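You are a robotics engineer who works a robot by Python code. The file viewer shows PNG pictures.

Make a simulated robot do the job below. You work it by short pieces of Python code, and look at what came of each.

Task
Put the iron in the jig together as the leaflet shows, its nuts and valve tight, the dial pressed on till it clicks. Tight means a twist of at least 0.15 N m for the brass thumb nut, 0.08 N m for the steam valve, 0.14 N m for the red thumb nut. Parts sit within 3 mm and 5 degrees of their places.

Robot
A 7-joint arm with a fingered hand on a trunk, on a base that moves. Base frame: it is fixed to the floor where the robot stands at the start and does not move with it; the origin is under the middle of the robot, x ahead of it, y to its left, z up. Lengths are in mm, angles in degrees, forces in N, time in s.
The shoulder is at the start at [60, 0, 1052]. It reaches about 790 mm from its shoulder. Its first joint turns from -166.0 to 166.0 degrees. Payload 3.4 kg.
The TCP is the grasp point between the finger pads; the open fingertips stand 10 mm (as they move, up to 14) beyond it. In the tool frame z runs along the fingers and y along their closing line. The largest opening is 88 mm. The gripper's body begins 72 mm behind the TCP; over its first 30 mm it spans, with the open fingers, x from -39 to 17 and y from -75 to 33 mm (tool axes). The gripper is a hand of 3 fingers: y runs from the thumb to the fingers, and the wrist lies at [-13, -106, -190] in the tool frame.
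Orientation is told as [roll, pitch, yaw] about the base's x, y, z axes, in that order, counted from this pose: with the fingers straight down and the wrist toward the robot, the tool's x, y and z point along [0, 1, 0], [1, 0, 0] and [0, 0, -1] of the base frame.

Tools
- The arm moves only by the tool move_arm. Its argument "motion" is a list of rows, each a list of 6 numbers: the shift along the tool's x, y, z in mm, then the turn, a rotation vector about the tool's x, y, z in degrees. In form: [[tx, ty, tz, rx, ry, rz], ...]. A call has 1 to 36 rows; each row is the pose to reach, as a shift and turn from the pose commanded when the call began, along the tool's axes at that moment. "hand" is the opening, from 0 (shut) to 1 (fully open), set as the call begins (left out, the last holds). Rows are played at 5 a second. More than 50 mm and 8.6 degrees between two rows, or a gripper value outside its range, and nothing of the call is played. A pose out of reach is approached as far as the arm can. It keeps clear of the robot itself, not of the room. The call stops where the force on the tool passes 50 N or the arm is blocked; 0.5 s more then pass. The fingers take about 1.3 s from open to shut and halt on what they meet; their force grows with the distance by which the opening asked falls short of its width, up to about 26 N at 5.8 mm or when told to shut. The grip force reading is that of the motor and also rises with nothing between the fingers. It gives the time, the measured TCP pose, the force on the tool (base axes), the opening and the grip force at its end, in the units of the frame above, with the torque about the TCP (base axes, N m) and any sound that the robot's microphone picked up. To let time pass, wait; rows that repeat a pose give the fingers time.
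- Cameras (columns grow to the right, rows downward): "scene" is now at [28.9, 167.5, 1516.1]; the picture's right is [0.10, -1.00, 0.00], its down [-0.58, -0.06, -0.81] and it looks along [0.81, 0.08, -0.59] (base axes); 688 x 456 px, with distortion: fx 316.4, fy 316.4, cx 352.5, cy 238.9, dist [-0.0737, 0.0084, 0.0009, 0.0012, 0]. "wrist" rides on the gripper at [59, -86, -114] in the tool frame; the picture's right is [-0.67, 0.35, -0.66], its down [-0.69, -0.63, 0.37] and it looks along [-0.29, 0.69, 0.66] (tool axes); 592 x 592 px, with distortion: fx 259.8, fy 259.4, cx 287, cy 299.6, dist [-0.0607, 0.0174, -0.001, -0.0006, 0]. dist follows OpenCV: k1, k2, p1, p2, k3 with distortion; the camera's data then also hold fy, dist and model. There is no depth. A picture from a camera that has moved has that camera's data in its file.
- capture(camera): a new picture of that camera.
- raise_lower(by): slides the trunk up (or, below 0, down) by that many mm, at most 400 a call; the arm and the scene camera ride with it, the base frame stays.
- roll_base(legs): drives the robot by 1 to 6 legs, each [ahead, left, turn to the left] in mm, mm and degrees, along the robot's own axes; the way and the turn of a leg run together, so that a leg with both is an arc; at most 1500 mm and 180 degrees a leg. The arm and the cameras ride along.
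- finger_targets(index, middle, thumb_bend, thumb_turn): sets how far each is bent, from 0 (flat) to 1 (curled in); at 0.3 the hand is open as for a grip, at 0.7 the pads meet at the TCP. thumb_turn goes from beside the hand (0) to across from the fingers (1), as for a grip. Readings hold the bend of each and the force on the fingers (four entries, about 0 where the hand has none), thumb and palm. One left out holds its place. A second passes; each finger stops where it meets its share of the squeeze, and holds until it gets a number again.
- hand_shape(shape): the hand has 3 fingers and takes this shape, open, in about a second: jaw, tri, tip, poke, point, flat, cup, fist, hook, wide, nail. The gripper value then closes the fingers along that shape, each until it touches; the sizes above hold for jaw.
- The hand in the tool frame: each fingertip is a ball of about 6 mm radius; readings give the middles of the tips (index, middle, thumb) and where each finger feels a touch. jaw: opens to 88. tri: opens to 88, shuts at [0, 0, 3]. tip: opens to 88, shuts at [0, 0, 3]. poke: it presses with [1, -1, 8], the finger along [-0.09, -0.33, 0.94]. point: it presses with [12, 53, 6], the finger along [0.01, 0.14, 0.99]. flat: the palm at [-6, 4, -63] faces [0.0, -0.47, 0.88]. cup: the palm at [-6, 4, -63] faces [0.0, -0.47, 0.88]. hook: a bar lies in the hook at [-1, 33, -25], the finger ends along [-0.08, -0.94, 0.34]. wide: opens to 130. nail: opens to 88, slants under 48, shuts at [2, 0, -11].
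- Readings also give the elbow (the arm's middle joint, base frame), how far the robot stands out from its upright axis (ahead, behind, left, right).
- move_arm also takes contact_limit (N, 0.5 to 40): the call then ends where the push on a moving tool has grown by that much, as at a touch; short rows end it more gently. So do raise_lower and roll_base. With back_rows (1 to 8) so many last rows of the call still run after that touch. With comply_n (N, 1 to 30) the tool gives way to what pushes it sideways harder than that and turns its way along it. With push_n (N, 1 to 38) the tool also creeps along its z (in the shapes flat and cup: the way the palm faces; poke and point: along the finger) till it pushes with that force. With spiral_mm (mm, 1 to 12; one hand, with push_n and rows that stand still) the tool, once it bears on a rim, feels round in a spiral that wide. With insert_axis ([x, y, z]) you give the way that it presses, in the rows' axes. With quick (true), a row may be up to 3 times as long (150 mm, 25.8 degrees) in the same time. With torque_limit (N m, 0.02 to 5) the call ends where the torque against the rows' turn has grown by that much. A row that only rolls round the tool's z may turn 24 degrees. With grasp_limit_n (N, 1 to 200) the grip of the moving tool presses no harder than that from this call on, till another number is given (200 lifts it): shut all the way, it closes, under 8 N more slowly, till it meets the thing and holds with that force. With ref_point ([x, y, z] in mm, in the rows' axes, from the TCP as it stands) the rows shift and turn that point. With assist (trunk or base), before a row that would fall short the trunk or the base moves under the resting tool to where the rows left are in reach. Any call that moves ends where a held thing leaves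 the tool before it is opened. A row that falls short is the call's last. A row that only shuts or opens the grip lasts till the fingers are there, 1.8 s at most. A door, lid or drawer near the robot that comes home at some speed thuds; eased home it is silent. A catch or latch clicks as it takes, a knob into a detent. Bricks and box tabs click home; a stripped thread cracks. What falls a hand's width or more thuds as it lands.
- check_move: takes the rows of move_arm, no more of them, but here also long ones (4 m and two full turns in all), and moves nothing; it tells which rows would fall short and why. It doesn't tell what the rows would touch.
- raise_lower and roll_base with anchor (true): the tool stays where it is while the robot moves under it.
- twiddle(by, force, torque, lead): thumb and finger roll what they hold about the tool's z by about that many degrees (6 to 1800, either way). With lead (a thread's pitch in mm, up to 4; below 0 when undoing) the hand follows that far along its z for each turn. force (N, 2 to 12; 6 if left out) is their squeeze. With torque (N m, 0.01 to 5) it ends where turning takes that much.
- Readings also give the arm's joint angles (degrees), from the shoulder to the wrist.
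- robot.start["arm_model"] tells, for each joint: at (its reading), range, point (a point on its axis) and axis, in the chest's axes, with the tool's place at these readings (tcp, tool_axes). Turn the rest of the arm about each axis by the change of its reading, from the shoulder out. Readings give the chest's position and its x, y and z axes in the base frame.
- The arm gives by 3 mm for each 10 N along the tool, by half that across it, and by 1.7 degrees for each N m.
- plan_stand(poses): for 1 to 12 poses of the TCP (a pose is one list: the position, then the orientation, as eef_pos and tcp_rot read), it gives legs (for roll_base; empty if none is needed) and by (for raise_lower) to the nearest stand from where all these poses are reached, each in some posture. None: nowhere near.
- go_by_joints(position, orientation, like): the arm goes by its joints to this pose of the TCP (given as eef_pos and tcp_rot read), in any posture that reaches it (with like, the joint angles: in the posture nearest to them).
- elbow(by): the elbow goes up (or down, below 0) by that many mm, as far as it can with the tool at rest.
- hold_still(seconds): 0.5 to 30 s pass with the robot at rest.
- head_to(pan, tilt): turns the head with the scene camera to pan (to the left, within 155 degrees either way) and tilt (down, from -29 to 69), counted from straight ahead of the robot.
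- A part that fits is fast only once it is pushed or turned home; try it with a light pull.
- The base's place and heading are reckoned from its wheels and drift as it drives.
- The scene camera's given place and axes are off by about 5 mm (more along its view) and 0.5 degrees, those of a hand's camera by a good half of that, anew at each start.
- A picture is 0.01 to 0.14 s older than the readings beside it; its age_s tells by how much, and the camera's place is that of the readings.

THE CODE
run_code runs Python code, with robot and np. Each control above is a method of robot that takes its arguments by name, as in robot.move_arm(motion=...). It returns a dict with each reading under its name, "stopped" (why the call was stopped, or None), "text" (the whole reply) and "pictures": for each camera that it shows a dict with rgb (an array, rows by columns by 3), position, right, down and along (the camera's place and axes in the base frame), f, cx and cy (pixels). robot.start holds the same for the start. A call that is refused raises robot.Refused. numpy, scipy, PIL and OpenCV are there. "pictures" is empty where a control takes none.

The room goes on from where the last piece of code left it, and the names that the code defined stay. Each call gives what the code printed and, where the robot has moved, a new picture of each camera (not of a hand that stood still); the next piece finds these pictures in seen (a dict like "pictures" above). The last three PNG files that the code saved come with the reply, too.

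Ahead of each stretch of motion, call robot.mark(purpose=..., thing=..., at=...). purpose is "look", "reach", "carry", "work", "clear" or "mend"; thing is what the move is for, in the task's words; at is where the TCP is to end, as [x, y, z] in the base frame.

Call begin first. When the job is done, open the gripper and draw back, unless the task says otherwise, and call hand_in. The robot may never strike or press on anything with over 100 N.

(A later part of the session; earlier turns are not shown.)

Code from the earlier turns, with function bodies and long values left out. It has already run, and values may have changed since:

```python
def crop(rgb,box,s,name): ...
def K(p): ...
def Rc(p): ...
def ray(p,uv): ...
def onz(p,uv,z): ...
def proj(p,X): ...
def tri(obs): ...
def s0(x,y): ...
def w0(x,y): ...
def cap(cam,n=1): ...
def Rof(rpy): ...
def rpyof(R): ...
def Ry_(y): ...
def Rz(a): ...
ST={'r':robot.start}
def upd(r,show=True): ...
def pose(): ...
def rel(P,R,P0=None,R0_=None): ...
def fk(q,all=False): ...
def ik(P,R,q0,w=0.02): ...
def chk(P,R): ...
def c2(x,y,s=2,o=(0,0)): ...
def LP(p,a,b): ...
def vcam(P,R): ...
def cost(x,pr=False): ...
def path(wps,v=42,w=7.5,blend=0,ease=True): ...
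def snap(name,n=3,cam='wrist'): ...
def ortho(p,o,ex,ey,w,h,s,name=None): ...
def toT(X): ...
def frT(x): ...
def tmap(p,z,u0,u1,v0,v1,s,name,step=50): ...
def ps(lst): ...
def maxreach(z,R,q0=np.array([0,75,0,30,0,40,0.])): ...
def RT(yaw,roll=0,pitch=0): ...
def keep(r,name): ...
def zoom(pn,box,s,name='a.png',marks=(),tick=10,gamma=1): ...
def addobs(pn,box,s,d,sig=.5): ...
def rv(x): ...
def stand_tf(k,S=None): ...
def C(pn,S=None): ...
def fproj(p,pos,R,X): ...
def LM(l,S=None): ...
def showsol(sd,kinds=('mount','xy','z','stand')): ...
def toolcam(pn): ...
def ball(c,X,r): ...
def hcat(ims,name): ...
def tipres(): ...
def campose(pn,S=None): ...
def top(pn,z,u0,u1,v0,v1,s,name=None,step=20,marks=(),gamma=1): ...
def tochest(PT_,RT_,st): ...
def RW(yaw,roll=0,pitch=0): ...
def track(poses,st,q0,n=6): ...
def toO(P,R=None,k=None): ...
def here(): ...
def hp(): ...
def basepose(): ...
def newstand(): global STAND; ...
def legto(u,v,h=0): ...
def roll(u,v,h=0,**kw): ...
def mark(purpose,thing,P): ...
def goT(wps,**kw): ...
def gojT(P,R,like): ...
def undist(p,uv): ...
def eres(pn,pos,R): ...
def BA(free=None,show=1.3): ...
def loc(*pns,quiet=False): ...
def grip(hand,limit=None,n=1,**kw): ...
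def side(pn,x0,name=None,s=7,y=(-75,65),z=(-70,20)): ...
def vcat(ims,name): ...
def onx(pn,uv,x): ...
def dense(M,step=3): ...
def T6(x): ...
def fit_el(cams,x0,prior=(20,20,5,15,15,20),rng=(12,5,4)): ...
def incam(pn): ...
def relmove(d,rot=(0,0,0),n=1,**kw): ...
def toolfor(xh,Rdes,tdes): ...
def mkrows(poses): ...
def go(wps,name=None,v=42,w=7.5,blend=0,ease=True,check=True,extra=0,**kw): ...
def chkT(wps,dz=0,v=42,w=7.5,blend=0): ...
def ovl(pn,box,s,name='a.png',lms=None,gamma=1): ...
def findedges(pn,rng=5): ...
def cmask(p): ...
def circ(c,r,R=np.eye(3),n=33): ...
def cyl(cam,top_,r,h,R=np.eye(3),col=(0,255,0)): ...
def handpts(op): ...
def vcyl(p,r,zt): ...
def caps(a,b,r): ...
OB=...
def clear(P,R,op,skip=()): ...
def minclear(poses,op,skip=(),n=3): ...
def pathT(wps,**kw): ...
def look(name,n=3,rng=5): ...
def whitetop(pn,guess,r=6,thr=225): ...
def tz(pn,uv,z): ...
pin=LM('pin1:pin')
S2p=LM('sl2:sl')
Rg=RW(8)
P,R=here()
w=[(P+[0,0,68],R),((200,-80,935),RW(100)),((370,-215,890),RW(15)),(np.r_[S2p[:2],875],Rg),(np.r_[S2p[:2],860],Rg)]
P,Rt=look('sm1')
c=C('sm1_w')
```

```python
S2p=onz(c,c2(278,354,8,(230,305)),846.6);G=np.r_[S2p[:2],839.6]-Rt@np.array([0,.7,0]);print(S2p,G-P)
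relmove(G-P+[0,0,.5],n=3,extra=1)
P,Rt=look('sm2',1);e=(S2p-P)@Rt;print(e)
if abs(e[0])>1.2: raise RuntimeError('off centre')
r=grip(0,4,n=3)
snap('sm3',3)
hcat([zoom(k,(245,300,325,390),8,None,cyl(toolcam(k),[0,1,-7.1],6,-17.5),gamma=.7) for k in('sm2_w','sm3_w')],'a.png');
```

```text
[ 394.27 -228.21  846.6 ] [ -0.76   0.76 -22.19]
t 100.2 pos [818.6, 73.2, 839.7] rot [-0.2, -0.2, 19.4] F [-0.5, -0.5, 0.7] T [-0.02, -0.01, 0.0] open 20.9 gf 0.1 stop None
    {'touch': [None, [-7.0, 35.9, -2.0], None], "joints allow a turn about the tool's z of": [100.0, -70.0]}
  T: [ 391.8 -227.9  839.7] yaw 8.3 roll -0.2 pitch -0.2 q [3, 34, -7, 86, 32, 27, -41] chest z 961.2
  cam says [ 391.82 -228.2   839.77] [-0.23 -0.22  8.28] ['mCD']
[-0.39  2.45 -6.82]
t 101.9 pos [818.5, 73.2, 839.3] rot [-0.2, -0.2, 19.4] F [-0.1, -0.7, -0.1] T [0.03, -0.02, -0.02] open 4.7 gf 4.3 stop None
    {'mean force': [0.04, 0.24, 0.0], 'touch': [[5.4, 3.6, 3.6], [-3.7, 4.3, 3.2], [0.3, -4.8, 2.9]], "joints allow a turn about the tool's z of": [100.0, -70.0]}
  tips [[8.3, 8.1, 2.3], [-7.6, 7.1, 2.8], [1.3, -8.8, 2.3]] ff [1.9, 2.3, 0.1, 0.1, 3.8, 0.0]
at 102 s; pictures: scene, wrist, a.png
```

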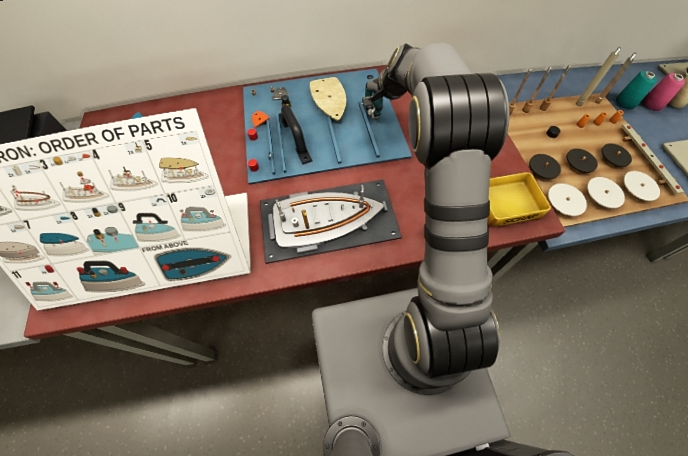

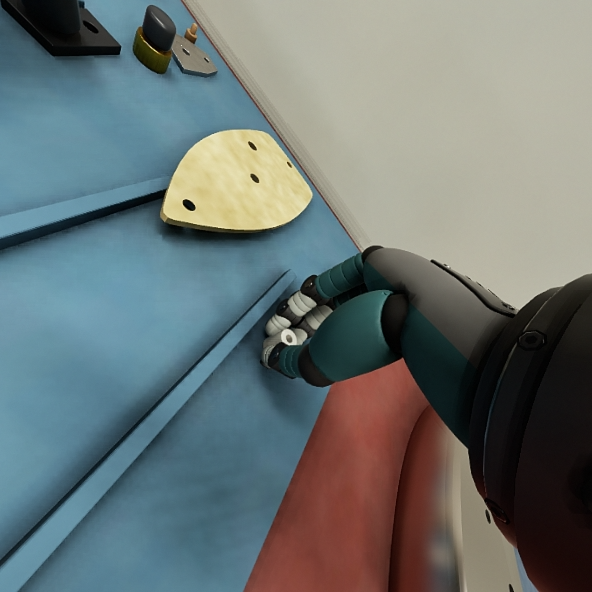

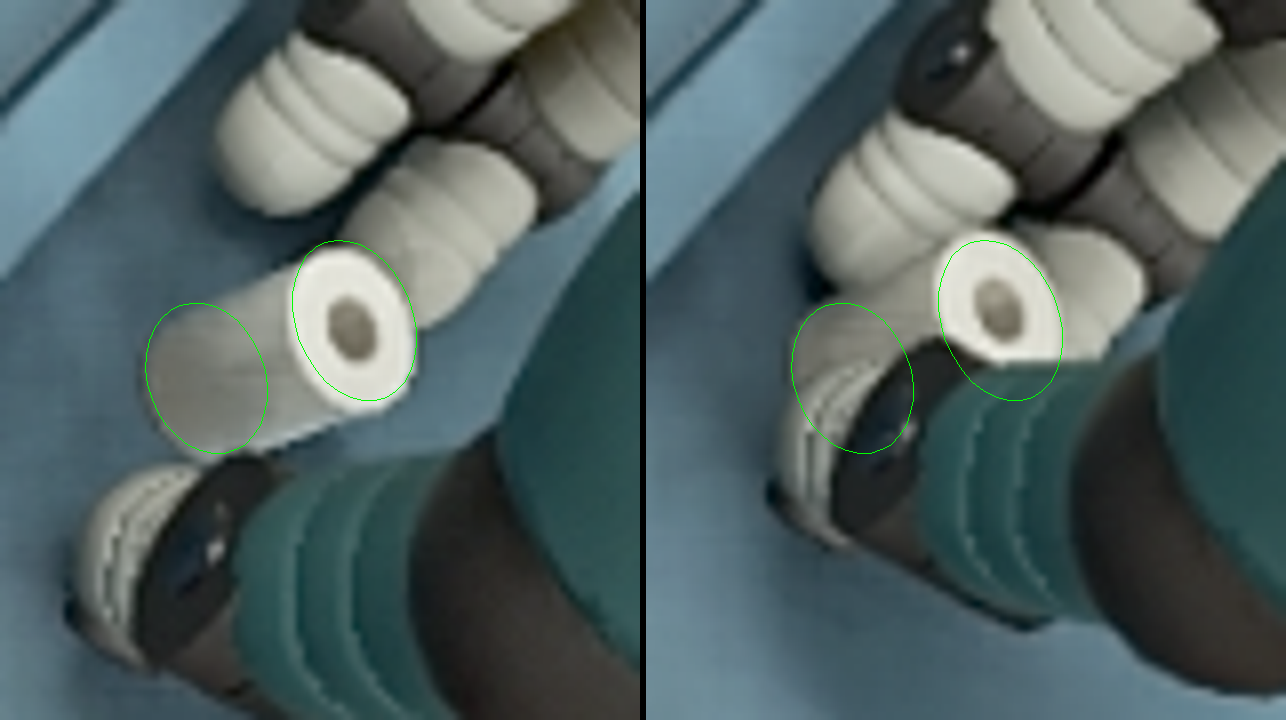

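```python
h=tz('sm3_w',c2(999-646,310,8,(245,300)),-7.0);print(h);OB.pop('sl2')
Rd=RW(60);pin=LM('pin2:pin');Pd=np.r_[pin[:2],878.]-Rd@np.r_[h[:2],0]
P,R=here();mark('carry','ceramic sleeve',Pd-[0,0,18])
w=[(P+[-2,0,35],R),((250,-110,925),RW(35)),(Pd+[8,-6,58],Rd),(Pd+[0,0,40],Rd),(Pd,Rd)]
print(minclear(pathT(w,v=8,w=2,blend=4),12),chkT(w+[(Pd-[0,0,20],Rd)]))
goT(w,v=32,blend=1,extra=2)
P,Rt=look('sm4');print(ST['r']['finger forces'])
c=C('sm4_w')
zoom('sm4_w',(235,300,325,390),10,'a.png',cyl(toolcam('sm4_w'),h,6,-17.5)+cyl(c,pin,1.9,13.3,col=(255,0,255)),gamma=.8)
ovl('sm4_w',(100,200,400,520),3,'b.png');
```

```text
[ 0.5   1.56 -7.  ]
[('rs2', 9.7), ('bn', 11.2), ('rs', 11.3)] every row is in reach
t 105.7 pos [527.9, 248.7, 879.4] rot [-0.1, 0.3, 70.4] F [-0.3, -0.2, 0.3] T [0.01, -0.01, 0.03] open 4.5 gf 3.8 stop None
    {'mean force': [0.05, -0.01, -0.12], 'touch': [[4.6, 4.0, 3.1], [-3.8, 4.8, 2.6], [0.5, -3.8, 2.7]], "joints allow a turn about the tool's z of": [20.0, -180.0]}
  T: [140.3   0.2 879.4] yaw 59.3 roll -0.1 pitch 0.3 q [-10, -6, 8, 132, 46, 34, -76] chest z 961.2
  cam says [141.12   0.63 879.95] [-0.12  0.36 59.36] ['pAB', 'pBC', 'pDA', 'mDA']
[2.1, 3.1, 0.1, 0.1, 4.2, 0.0]
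at 106 s; pictures: scene, wrist, a.png, b.png
```

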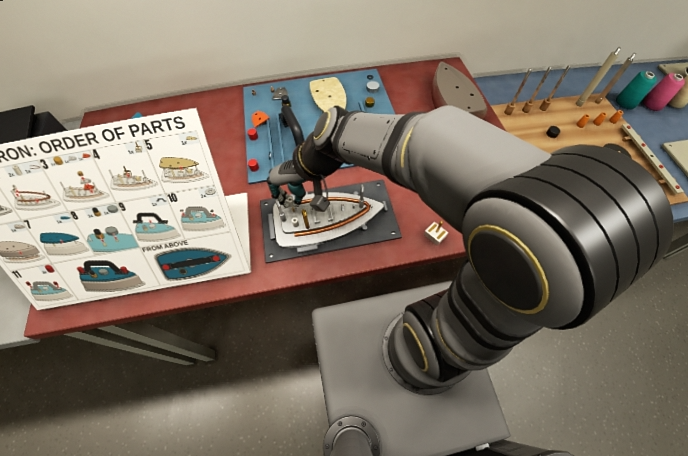

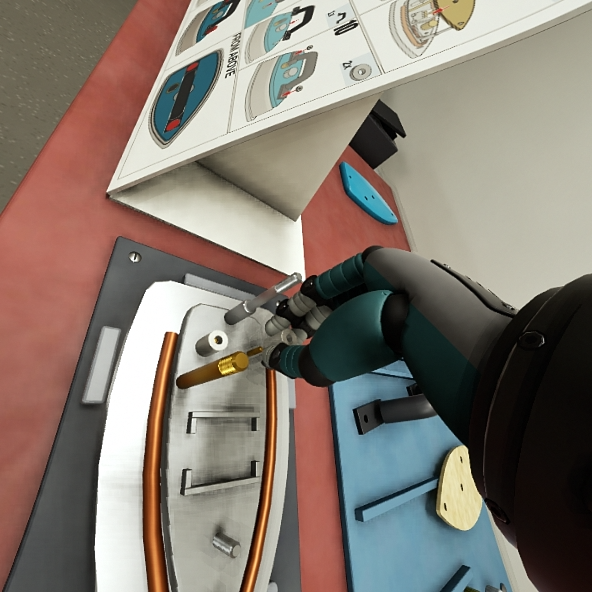

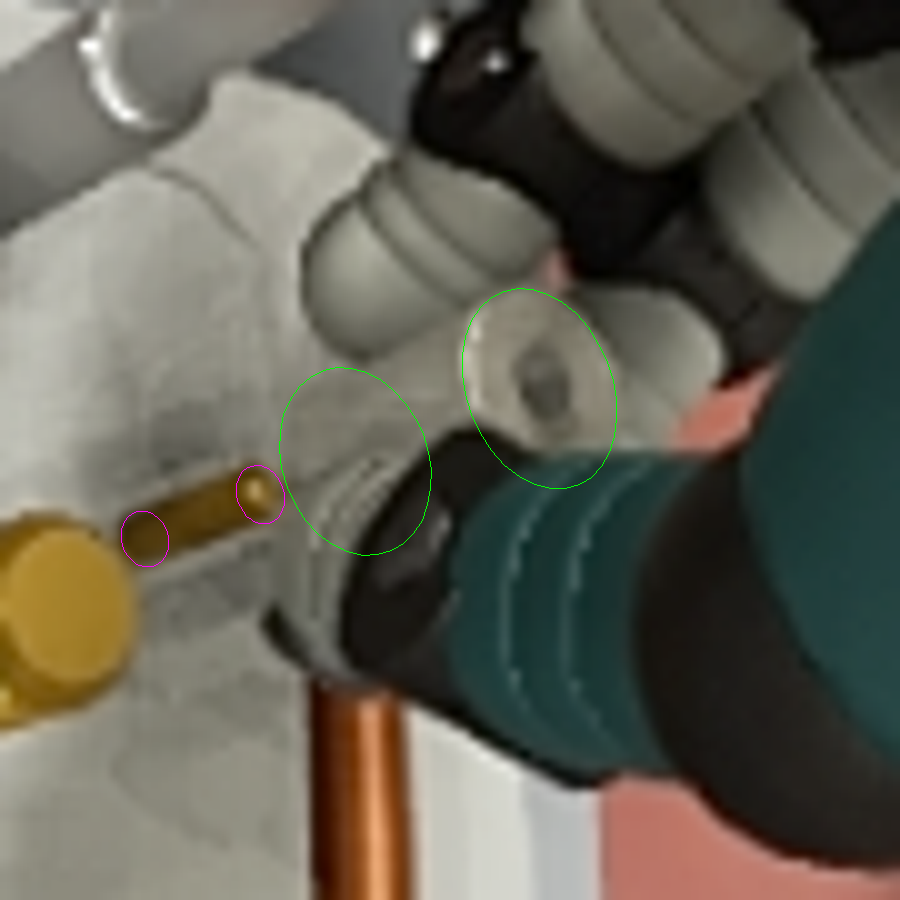

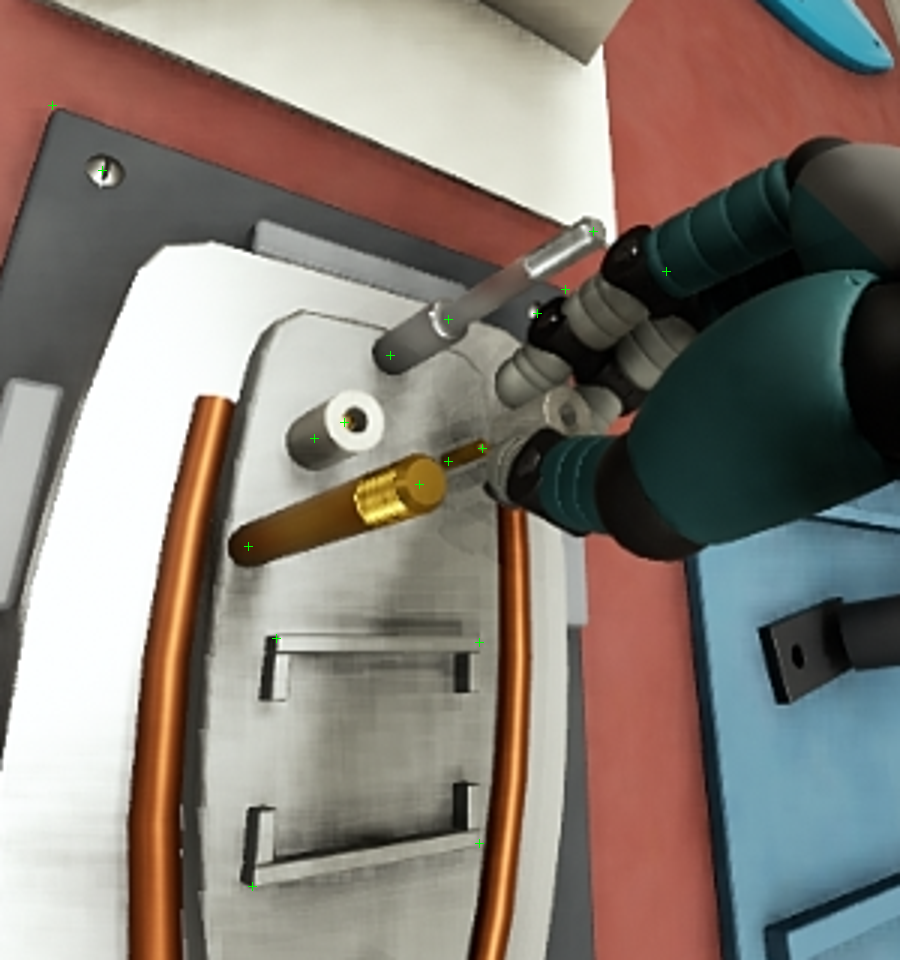

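```python
h=tz('sm4_w',c2(545,385,10,(235,300)),-7.0);pb=tz('sm4_w',c2(257,491,10,(235,300)),P[2]-862.1);print(h,pb,(pin-P)@Rt)
d=Rt@np.r_[(pb-h)[:2],0];print(d)
relmove(d+[0,0,-4.5],[0,0,0],n=2,extra=2)
P,Rt=look('sm5',2);print((pin-P)@Rt)
c=C('sm5_w')
zoom('sm5_w',(235,300,325,390),8,'a.png',cyl(toolcam('sm5_w'),h,6,-17.5)+cyl(c,pin,1.9,13.3,col=(255,0,255)),gamma=.8);
```

```text
[ 0.36  1.9  -7.  ] [ 2.27 -0.16 17.85] [ 1.88 -0.12 17.95]
[-2.69 -0.8   0.01]
t 106.6 pos [524.8, 247.0, 875.4] rot [0.1, 0.3, 70.5] F [-0.1, -0.1, 1.1] T [0.02, 0.01, 0.0] open 4.5 gf 3.8 stop None
    {'mean force': [-0.19, -0.12, 0.03], 'touch': [[5.1, 5.2, 2.5], [-3.9, 3.5, 3.8], [-0.6, -4.3, 1.9]], "joints allow a turn about the tool's z of": [20.0, -180.0]}
  T: [136.9  -0.9 875.4] yaw 59.4 roll 0.1 pitch 0.3 q [-10, -6, 8, 133, 48, 33, -77] chest z 961.2
  cam says [137.62  -0.57 875.73] [ 0.01  0.34 59.39] ['pAB', 'pBC', 'pDA', 'mDA']
[-0.55  2.67 13.72]
at 107 s; pictures: scene, wrist, a.png
```

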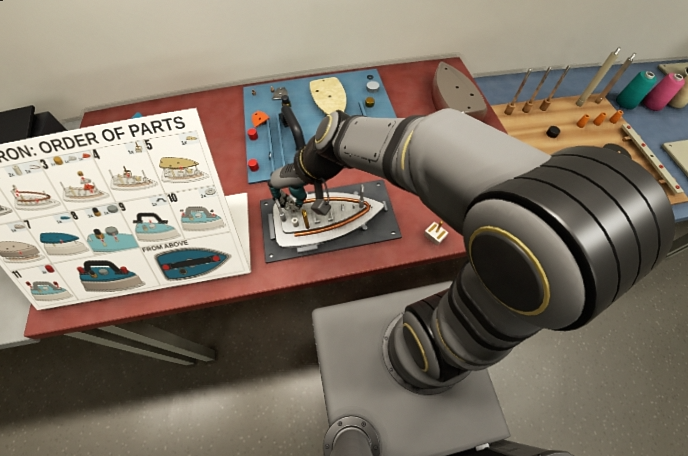

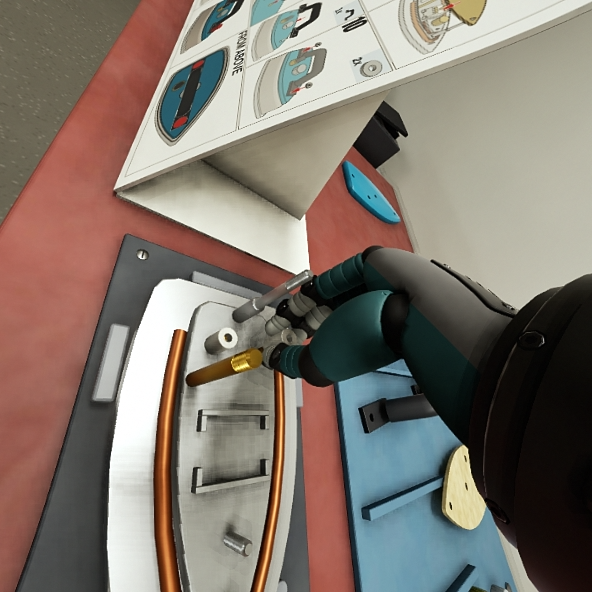

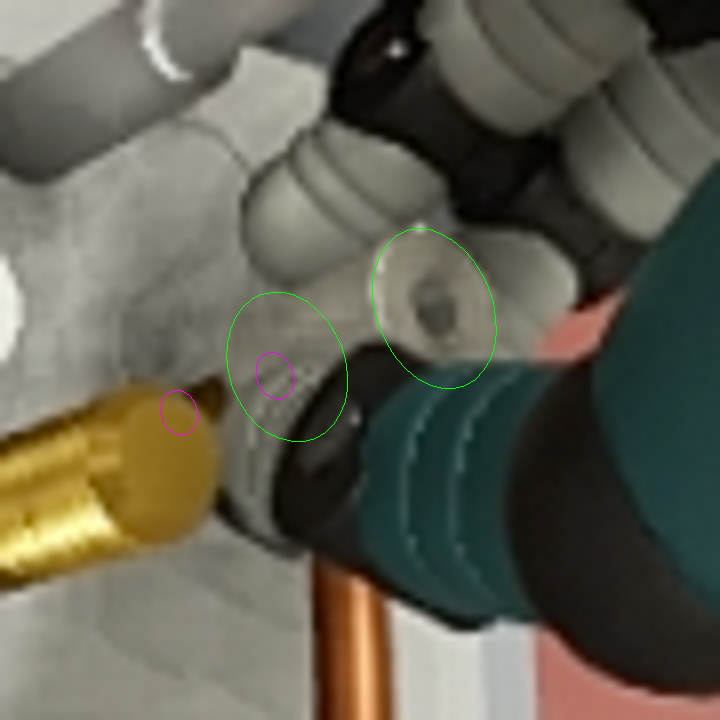

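```python
d=Rt@np.array([-.5,.75,0])*.7;dl=Rt.T@d
rows=[list(map(float,np.r_[Rt.T@(d+[0,0,-z]),0,0,0])) for z in (1,1.5,4,6.5,6.5,6.5)]
upd(robot.move_arm(motion=rows,contact_limit=2.5));print(ST['r']['finger forces'])
P,Rt=look('sm6',2);print((pin-P)@Rt)
c=C('sm6_w')
zoom('sm6_w',(235,300,325,390),8,'a.png',cyl(toolcam('sm6_w'),h,6,-17.5)+cyl(c,pin,1.9,13.3,col=(255,0,255)),gamma=.8);
```

```text
t 108.0 pos [526.6, 247.3, 867.6] rot [0.0, 0.4, 70.6] F [0.6, 0.1, 0.2] T [-0.01, -0.03, 0.01] open 3.3 gf 3.7 stop None
    {'mean force': [0.09, -0.09, -0.42], 'touch': [[5.2, 4.0, 2.6], [-4.5, 3.6, 3.3], [-0.3, -3.5, 2.9]], "joints allow a turn about the tool's z of": [20.0, -180.0]}
[1.9, 2.5, 0.1, 0.0, 3.4, 0.0]
  cam says [138.84   0.   868.37] [ 0.04  0.33 59.42] ['pAB', 'pBC', 'pDA', 'mDA']
[0.2  1.51 6.36]
at 108 s; pictures: scene, wrist, a.png
```

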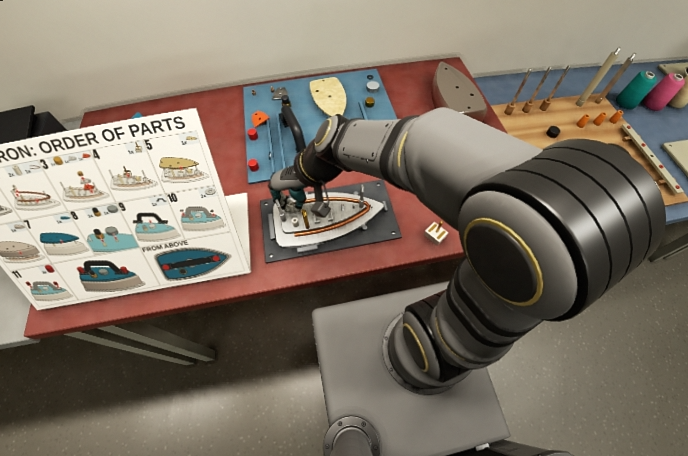

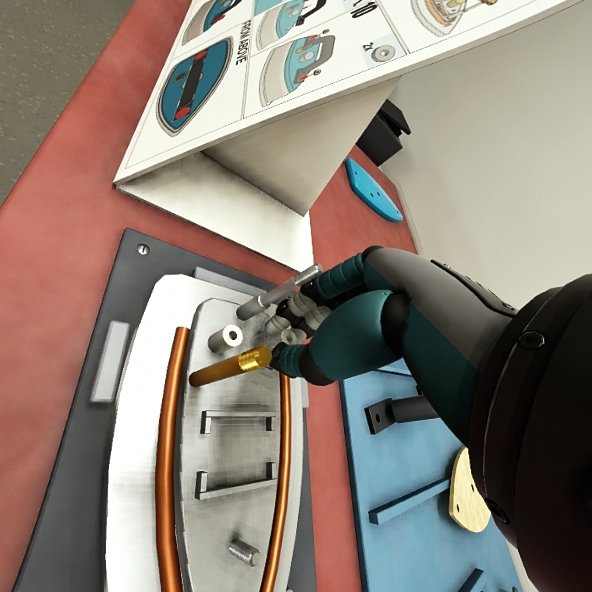

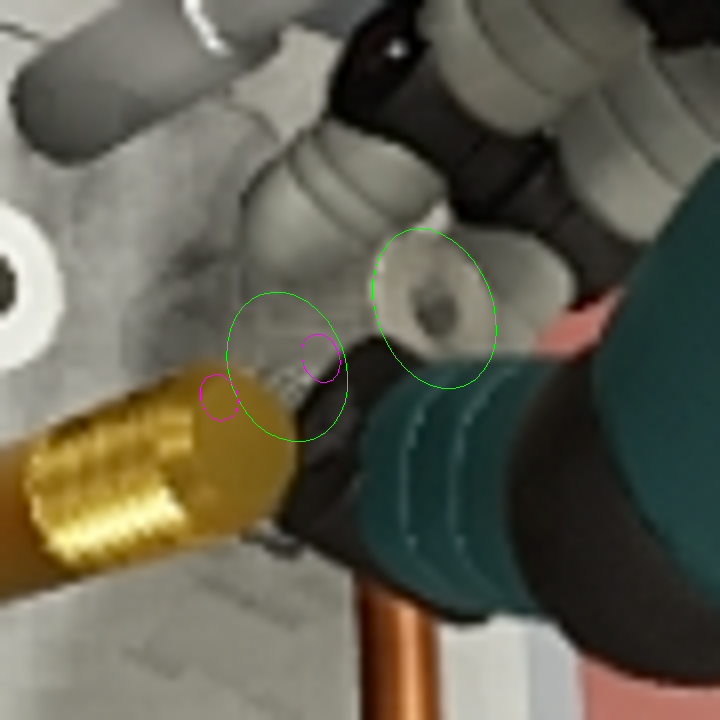

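```python
relmove([0,0,-8],n=4,contact_limit=3)
mark('clear','ceramic sleeve',P+[0,0,60])
r=grip(0.27,n=1)
P,Rt=look('sm7',2);c=C('sm7_w');OB['slB']=vcyl(LM('pin2:pin'),6,866.5)
zoom('sm7_w',(195,290,325,400),6,'a.png',cyl(c,LM('pin2:boss')+[0,0,17.5],6,17.5),gamma=.8);
vcat([hcat([zoom('el1_w',(90,80,170,140),9,None),zoom('el14_w',(0,15,60,90),7,None)],'b.png'),hcat([zoom('sm1_w',(115,25,215,105),7,None),zoom('sm3_w',(125,0,225,80),7,None)],'b.png')],'b.png');
```

```text
t 109.4 pos [525.7, 248.8, 860.8] rot [0.0, 0.4, 70.6] F [1.7, 0.1, 0.3] T [0.02, 0.0, 0.0] open 3.6 gf 4.2 stop None
    {'touch': [[4.9, 4.4, 3.6], [-3.9, 4.6, 4.0], [0.1, -3.9, 3.0]], "joints allow a turn about the tool's z of": [20.0, -190.0]}
  T: [138.1   0.7 860.8] yaw 59.5 roll 0.0 pitch 0.4 q [-11, -4, 8, 134, 51, 31, -81] chest z 961.2
t 110.7 pos [523.9, 248.0, 860.9] rot [0.0, 0.4, 70.6] F [-0.6, -0.5, 0.2] T [-0.02, 0.01, -0.04] open 22.6 gf 0.1 stop None
    {'mean force': [1.14, -0.13, 0.4], "joints allow a turn about the tool's z of": [20.0, -190.0]}
  tips [[8.3, 18.3, 2.2], [-6.9, 17.3, 2.6], [-0.2, -18.5, 2.8]] ff [0.0, 0.1, 0.1, 0.2, 0.1, 0.1]
  cam says [137.86   0.74 860.39] [-0.02  0.35 59.43] ['pAB', 'pBC', 'pDA', 'mDA']
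at 111 s; pictures: scene, wrist, a.png, b.png
```

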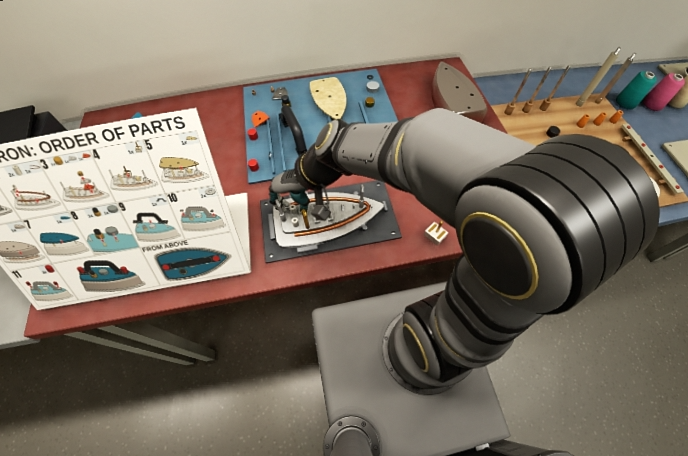

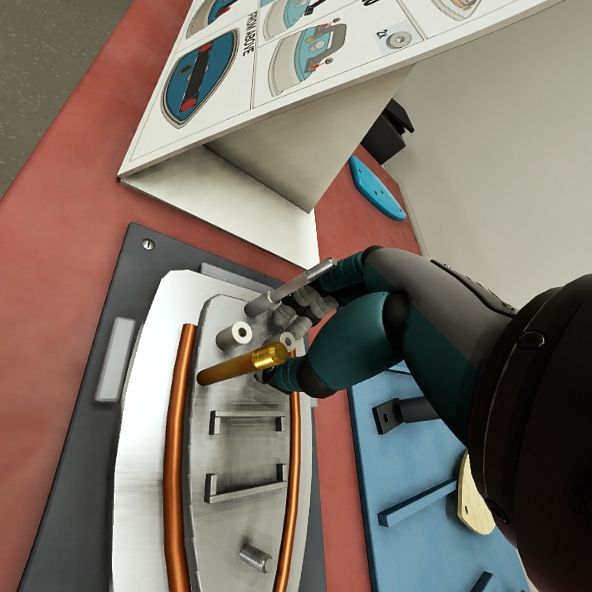

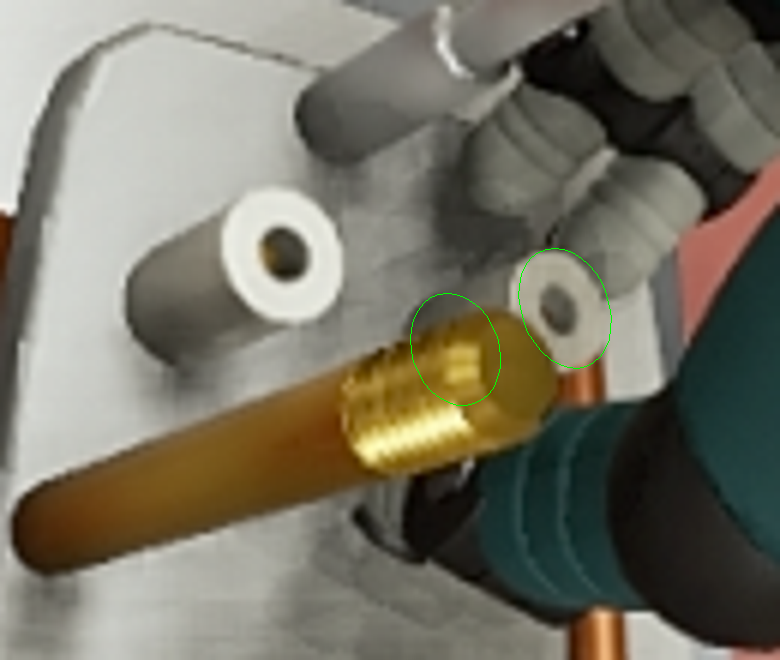

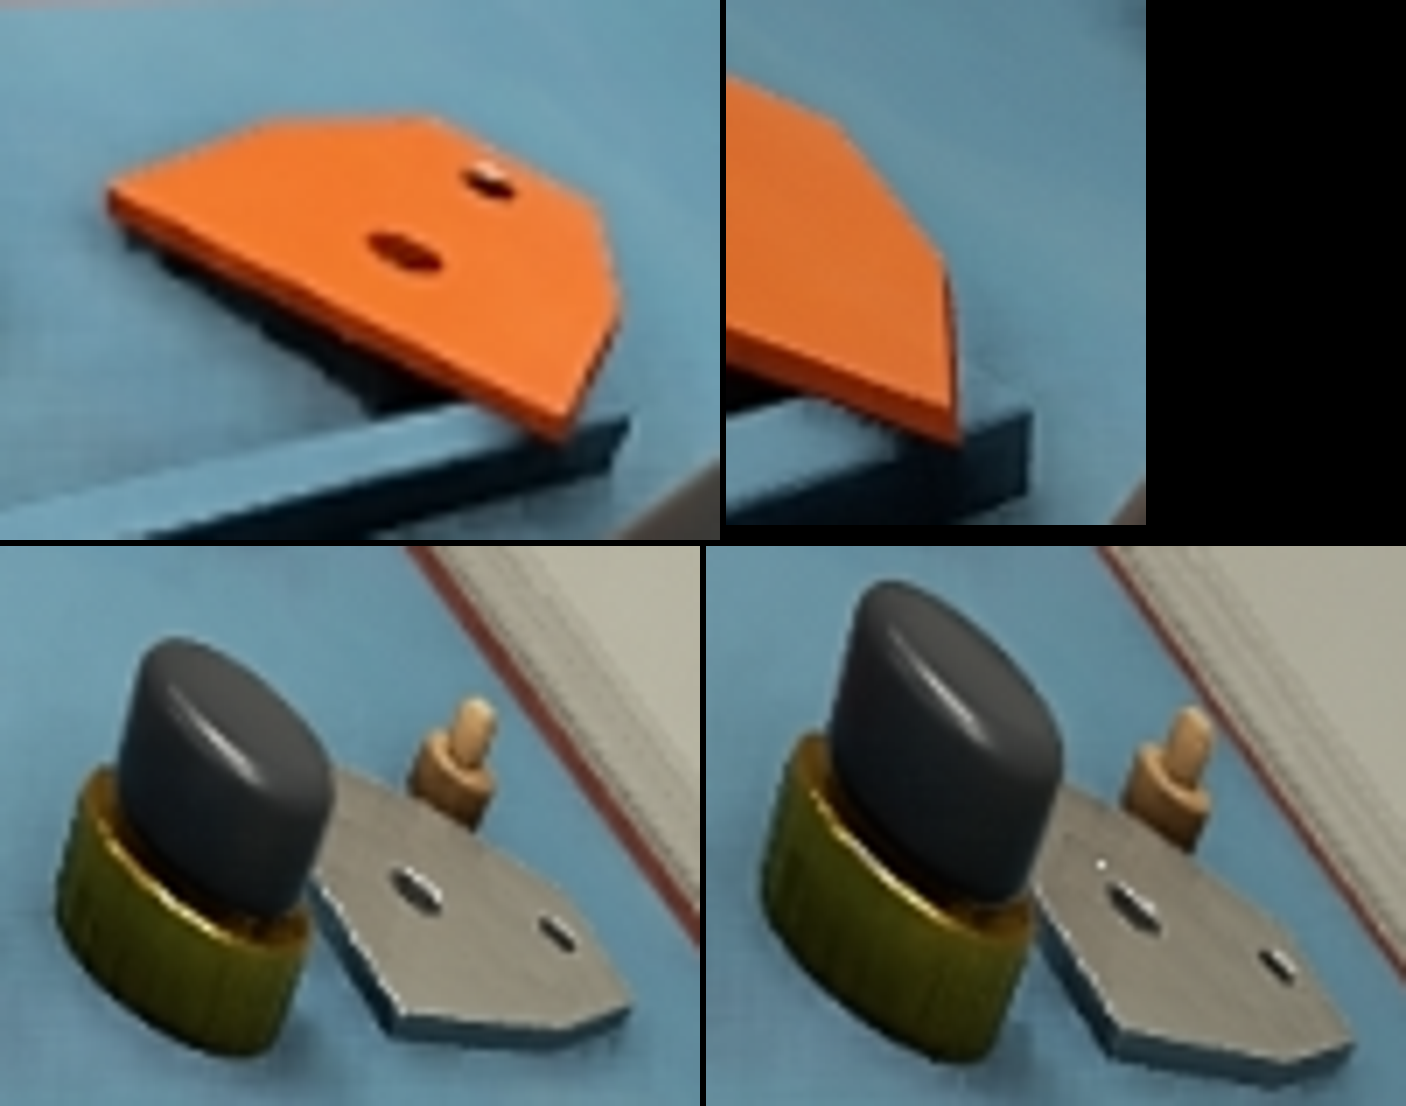

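```python
for k in ('sm1_w','sm3_w','el14_w'): findedges(k,5);BA(lambda q:q==('noise',k))
def zp(pn,box,s,x,y): return (C(pn),c2(x,y,s,box))
zm=LM('mA:mat')[2]
for n,a,b in [('big',(417,892),(1133,909)),('small',(558,933),(1277,966)),('rearR',(398,1016),(1117,1040)),('midR',(555,1031),(1283,1063)),('noseR',(630,1008),(1352,1044))]:
    print(n,onz(*zp('sm1_w',(115,25),7,a[0],a[1]-546),zm+4),onz(*zp('sm3_w',(125,0),7,b[0]-706,b[1]-546),zm+4))
print('valve top',tri([zp('sm1_w',(115,25),7,240,712-546),zp('sm3_w',(125,0),7,965-706,668-546),(C('el1_w'),(219.5,145))]))
hcat([top('el1_w',zm+4,490,580,-40,40,7,None,10),top('sm1_w',zm+4,490,580,-40,40,7,None,10)],'a.png')
for k,uv in [('sl9_w',(100,182)),('sl9_w',(310,273)),('el23_w',(0,68)),('el23_w',(140,186)),('sl1_w',(40,63)),('sl1_w',(290,88))]: print('edge',onz(C(k),uv,822.3))
print(basepose())
print('plate corner',tri([(C('sl9_w'),(224,212)),(C('sl12_w'),(235,200)),(C('el22_w'),(60,28))]),tri([(C('el23_w'),(155,176)),(C('el25_w'),(170,118))]))
zoom('sl9_w',(100,120,300,290),4,'b.png');
```

```text
big [525.86  -4.23 832.18] [524.3   -3.86 832.18]
small [548.64  -7.84 832.18] [547.01  -7.63 832.18]
rearR [505.28 -23.99 832.18] [502.48 -24.92 832.18]
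midR [532.42 -24.48 832.18] [532.14 -24.03 832.18]
noseR [552.23 -19.53 832.18] [551.43 -18.59 832.18]
valve top (array([478.2 , -15.56, 856.78]), [1.19, 0.51, 1.42])
edge [  -2.66 -107.31  822.3 ]
edge [ -3.18  99.89 822.3 ]
edge [  -1.61 -426.16  822.3 ]
edge [  -2.11 -265.45  822.3 ]
edge [  22.67 -239.7   822.3 ]
edge [ -0.8  157.12 822.3 ]
(np.float64(-225.4274941779977), np.float64(-190.57406723714945), np.float64(0.11619810678539899))
plate corner (array([-59.01,   0.8 , 794.4 ]), [0.87, 4.11, 4.98]) (array([ -64.94, -290.35,  791.03]), [0.84, 0.84])
at 111 s; pictures: a.png, b.png
```

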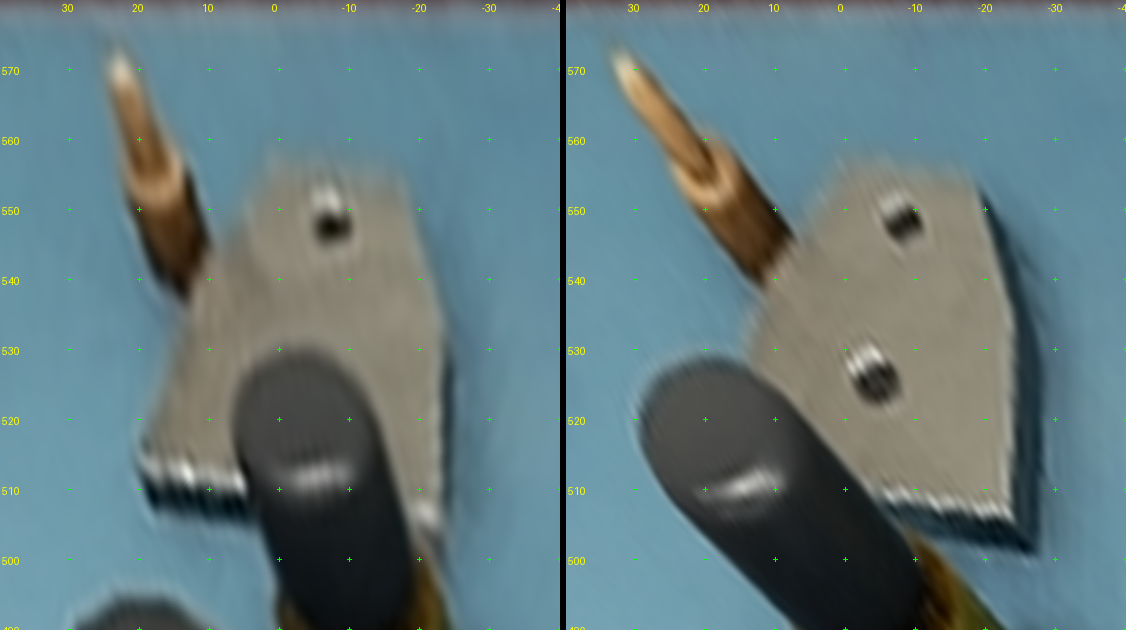

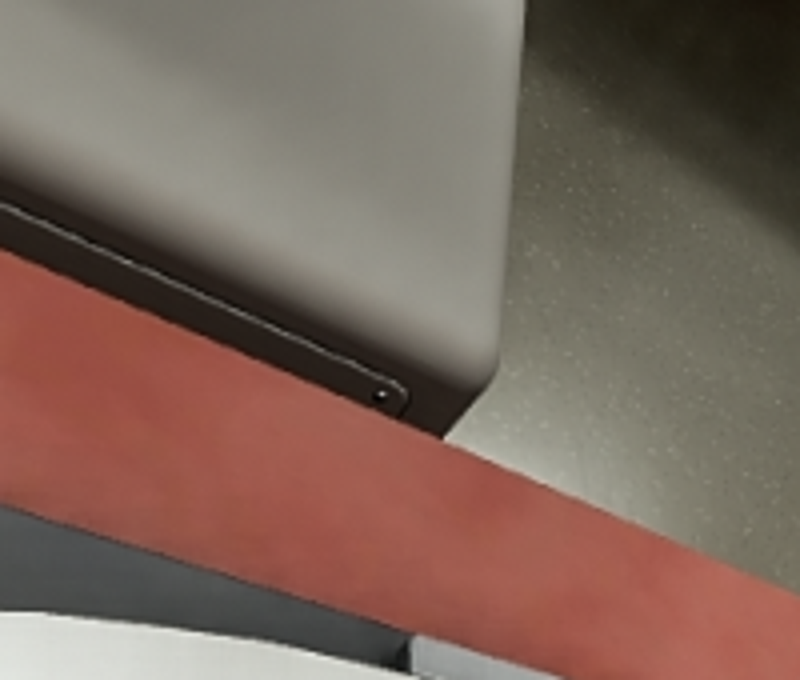

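```python
P,R=here();mark('reach','gasket',(452,62,835))
w=[(P+[0,0,70],R),((220,-50,940),RW(55)),((340,-95,935),RW(45))]
print(minclear(pathT(w,v=8,w=2,blend=4),24,skip=('slB',)))
goT(w,blend=1)
roll(-195,-75)
r=upd(robot.hand_shape(shape='nail'));print(r['fingertips'],r['bend'])
snap('ga0',2);snap('ga0',2,'scene');loc('ga0_w','ga0_s');print(basepose());hp()
```

```text
[('rs2', 7.5), ('pipe', 8.1), ('rs', 9.5)]
t 113.0 pos [746.3, 192.7, 933.7] rot [0.2, -0.5, 56.3] F [1.1, 0.5, 0.0] T [0.0, 0.02, -0.01] open 22.8 gf 0.0 stop None
    {"joints allow a turn about the tool's z of": [140.0, -60.0]}
  T: [343.8 -96.8 933.7] yaw 45.2 roll 0.2 pitch -0.5 q [-4, 24, -4, 84, 37, 50, -64] chest z 961.2
t 114.2 pos [753.9, 313.1, 933.6] rot [0.1, -0.6, 56.2] F [0.3, 0.7, -0.2] T [0.03, 0.02, 0.0] open 22.8 gf 0.1 stop None
  base [-194.5  -70.7    0.2]
  T: [374.4  19.9 933.6] yaw 45.1 roll 0.1 pitch -0.6 q [-4, 24, -4, 84, 37, 50, -64] chest z 963.2
t 115.2 pos [752.8, 314.5, 933.8] rot [0.1, -0.6, 56.2] F [-0.3, 0.5, 0.3] T [0.03, 0.0, 0.02] open 76.4 gf 0.1 stop None
[[1.2, 49.5, 2.3], [-8.1, -2.9, -37.7], [-0.9, -48.8, 2.6]] [0.32, 0.91, 0.33, 0.98]
loc [('ga0_w', ['mAB', 'mBC'], array([ 0.11,  0.05,  0.18, -0.02, -0.03,  0.01])), ('ga0_s', ['pAB', 'pBC', 'pDA', 'mAB', 'mDA'], array([-0.28, -0.13, -0.2 , -0.03,  0.09, -0.04]))] [(('stand', 2), array([-1.93, -0.78, -0.2 ]), array([1.08, 1.44, 0.14]))]
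(np.float64(-192.82069565694675), np.float64(-73.49131368234306), np.float64(0.20302333428906927))
  T: [375.3  18.7 933.8] yaw 45.1 roll 0.1 pitch -0.6 q [-4, 24, -4, 84, 37, 50, -64] chest z 960.1
at 116 s; pictures: scene, wrist
```

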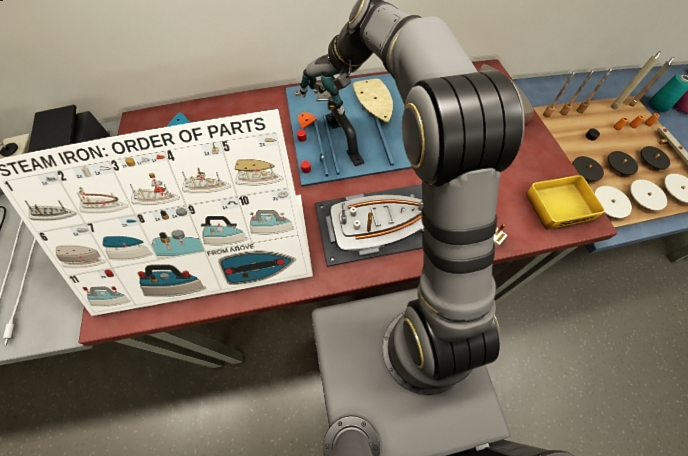

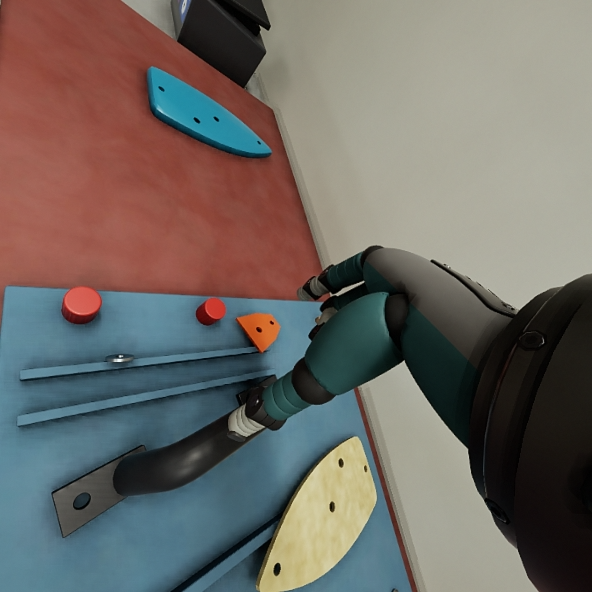

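```python
snap('ga0',4);loc('ga0_w','ga0_s',quiet=True)
vcat([hcat([zoom('ga0_w',(228,305,290,360),11,None),zoom('ga0_w',(95,340,145,375),12,None)],'a.png'),hcat([zoom('ga0_w',(140,58,280,165),6,None),zoom('el16_w',(0,140,50,172),9,None)],'a.png')],'a.png')
zoom('ga0_w',(245,425,390,592),7,'b.png');
```

```text
at 116 s; pictures: a.png, b.png
```

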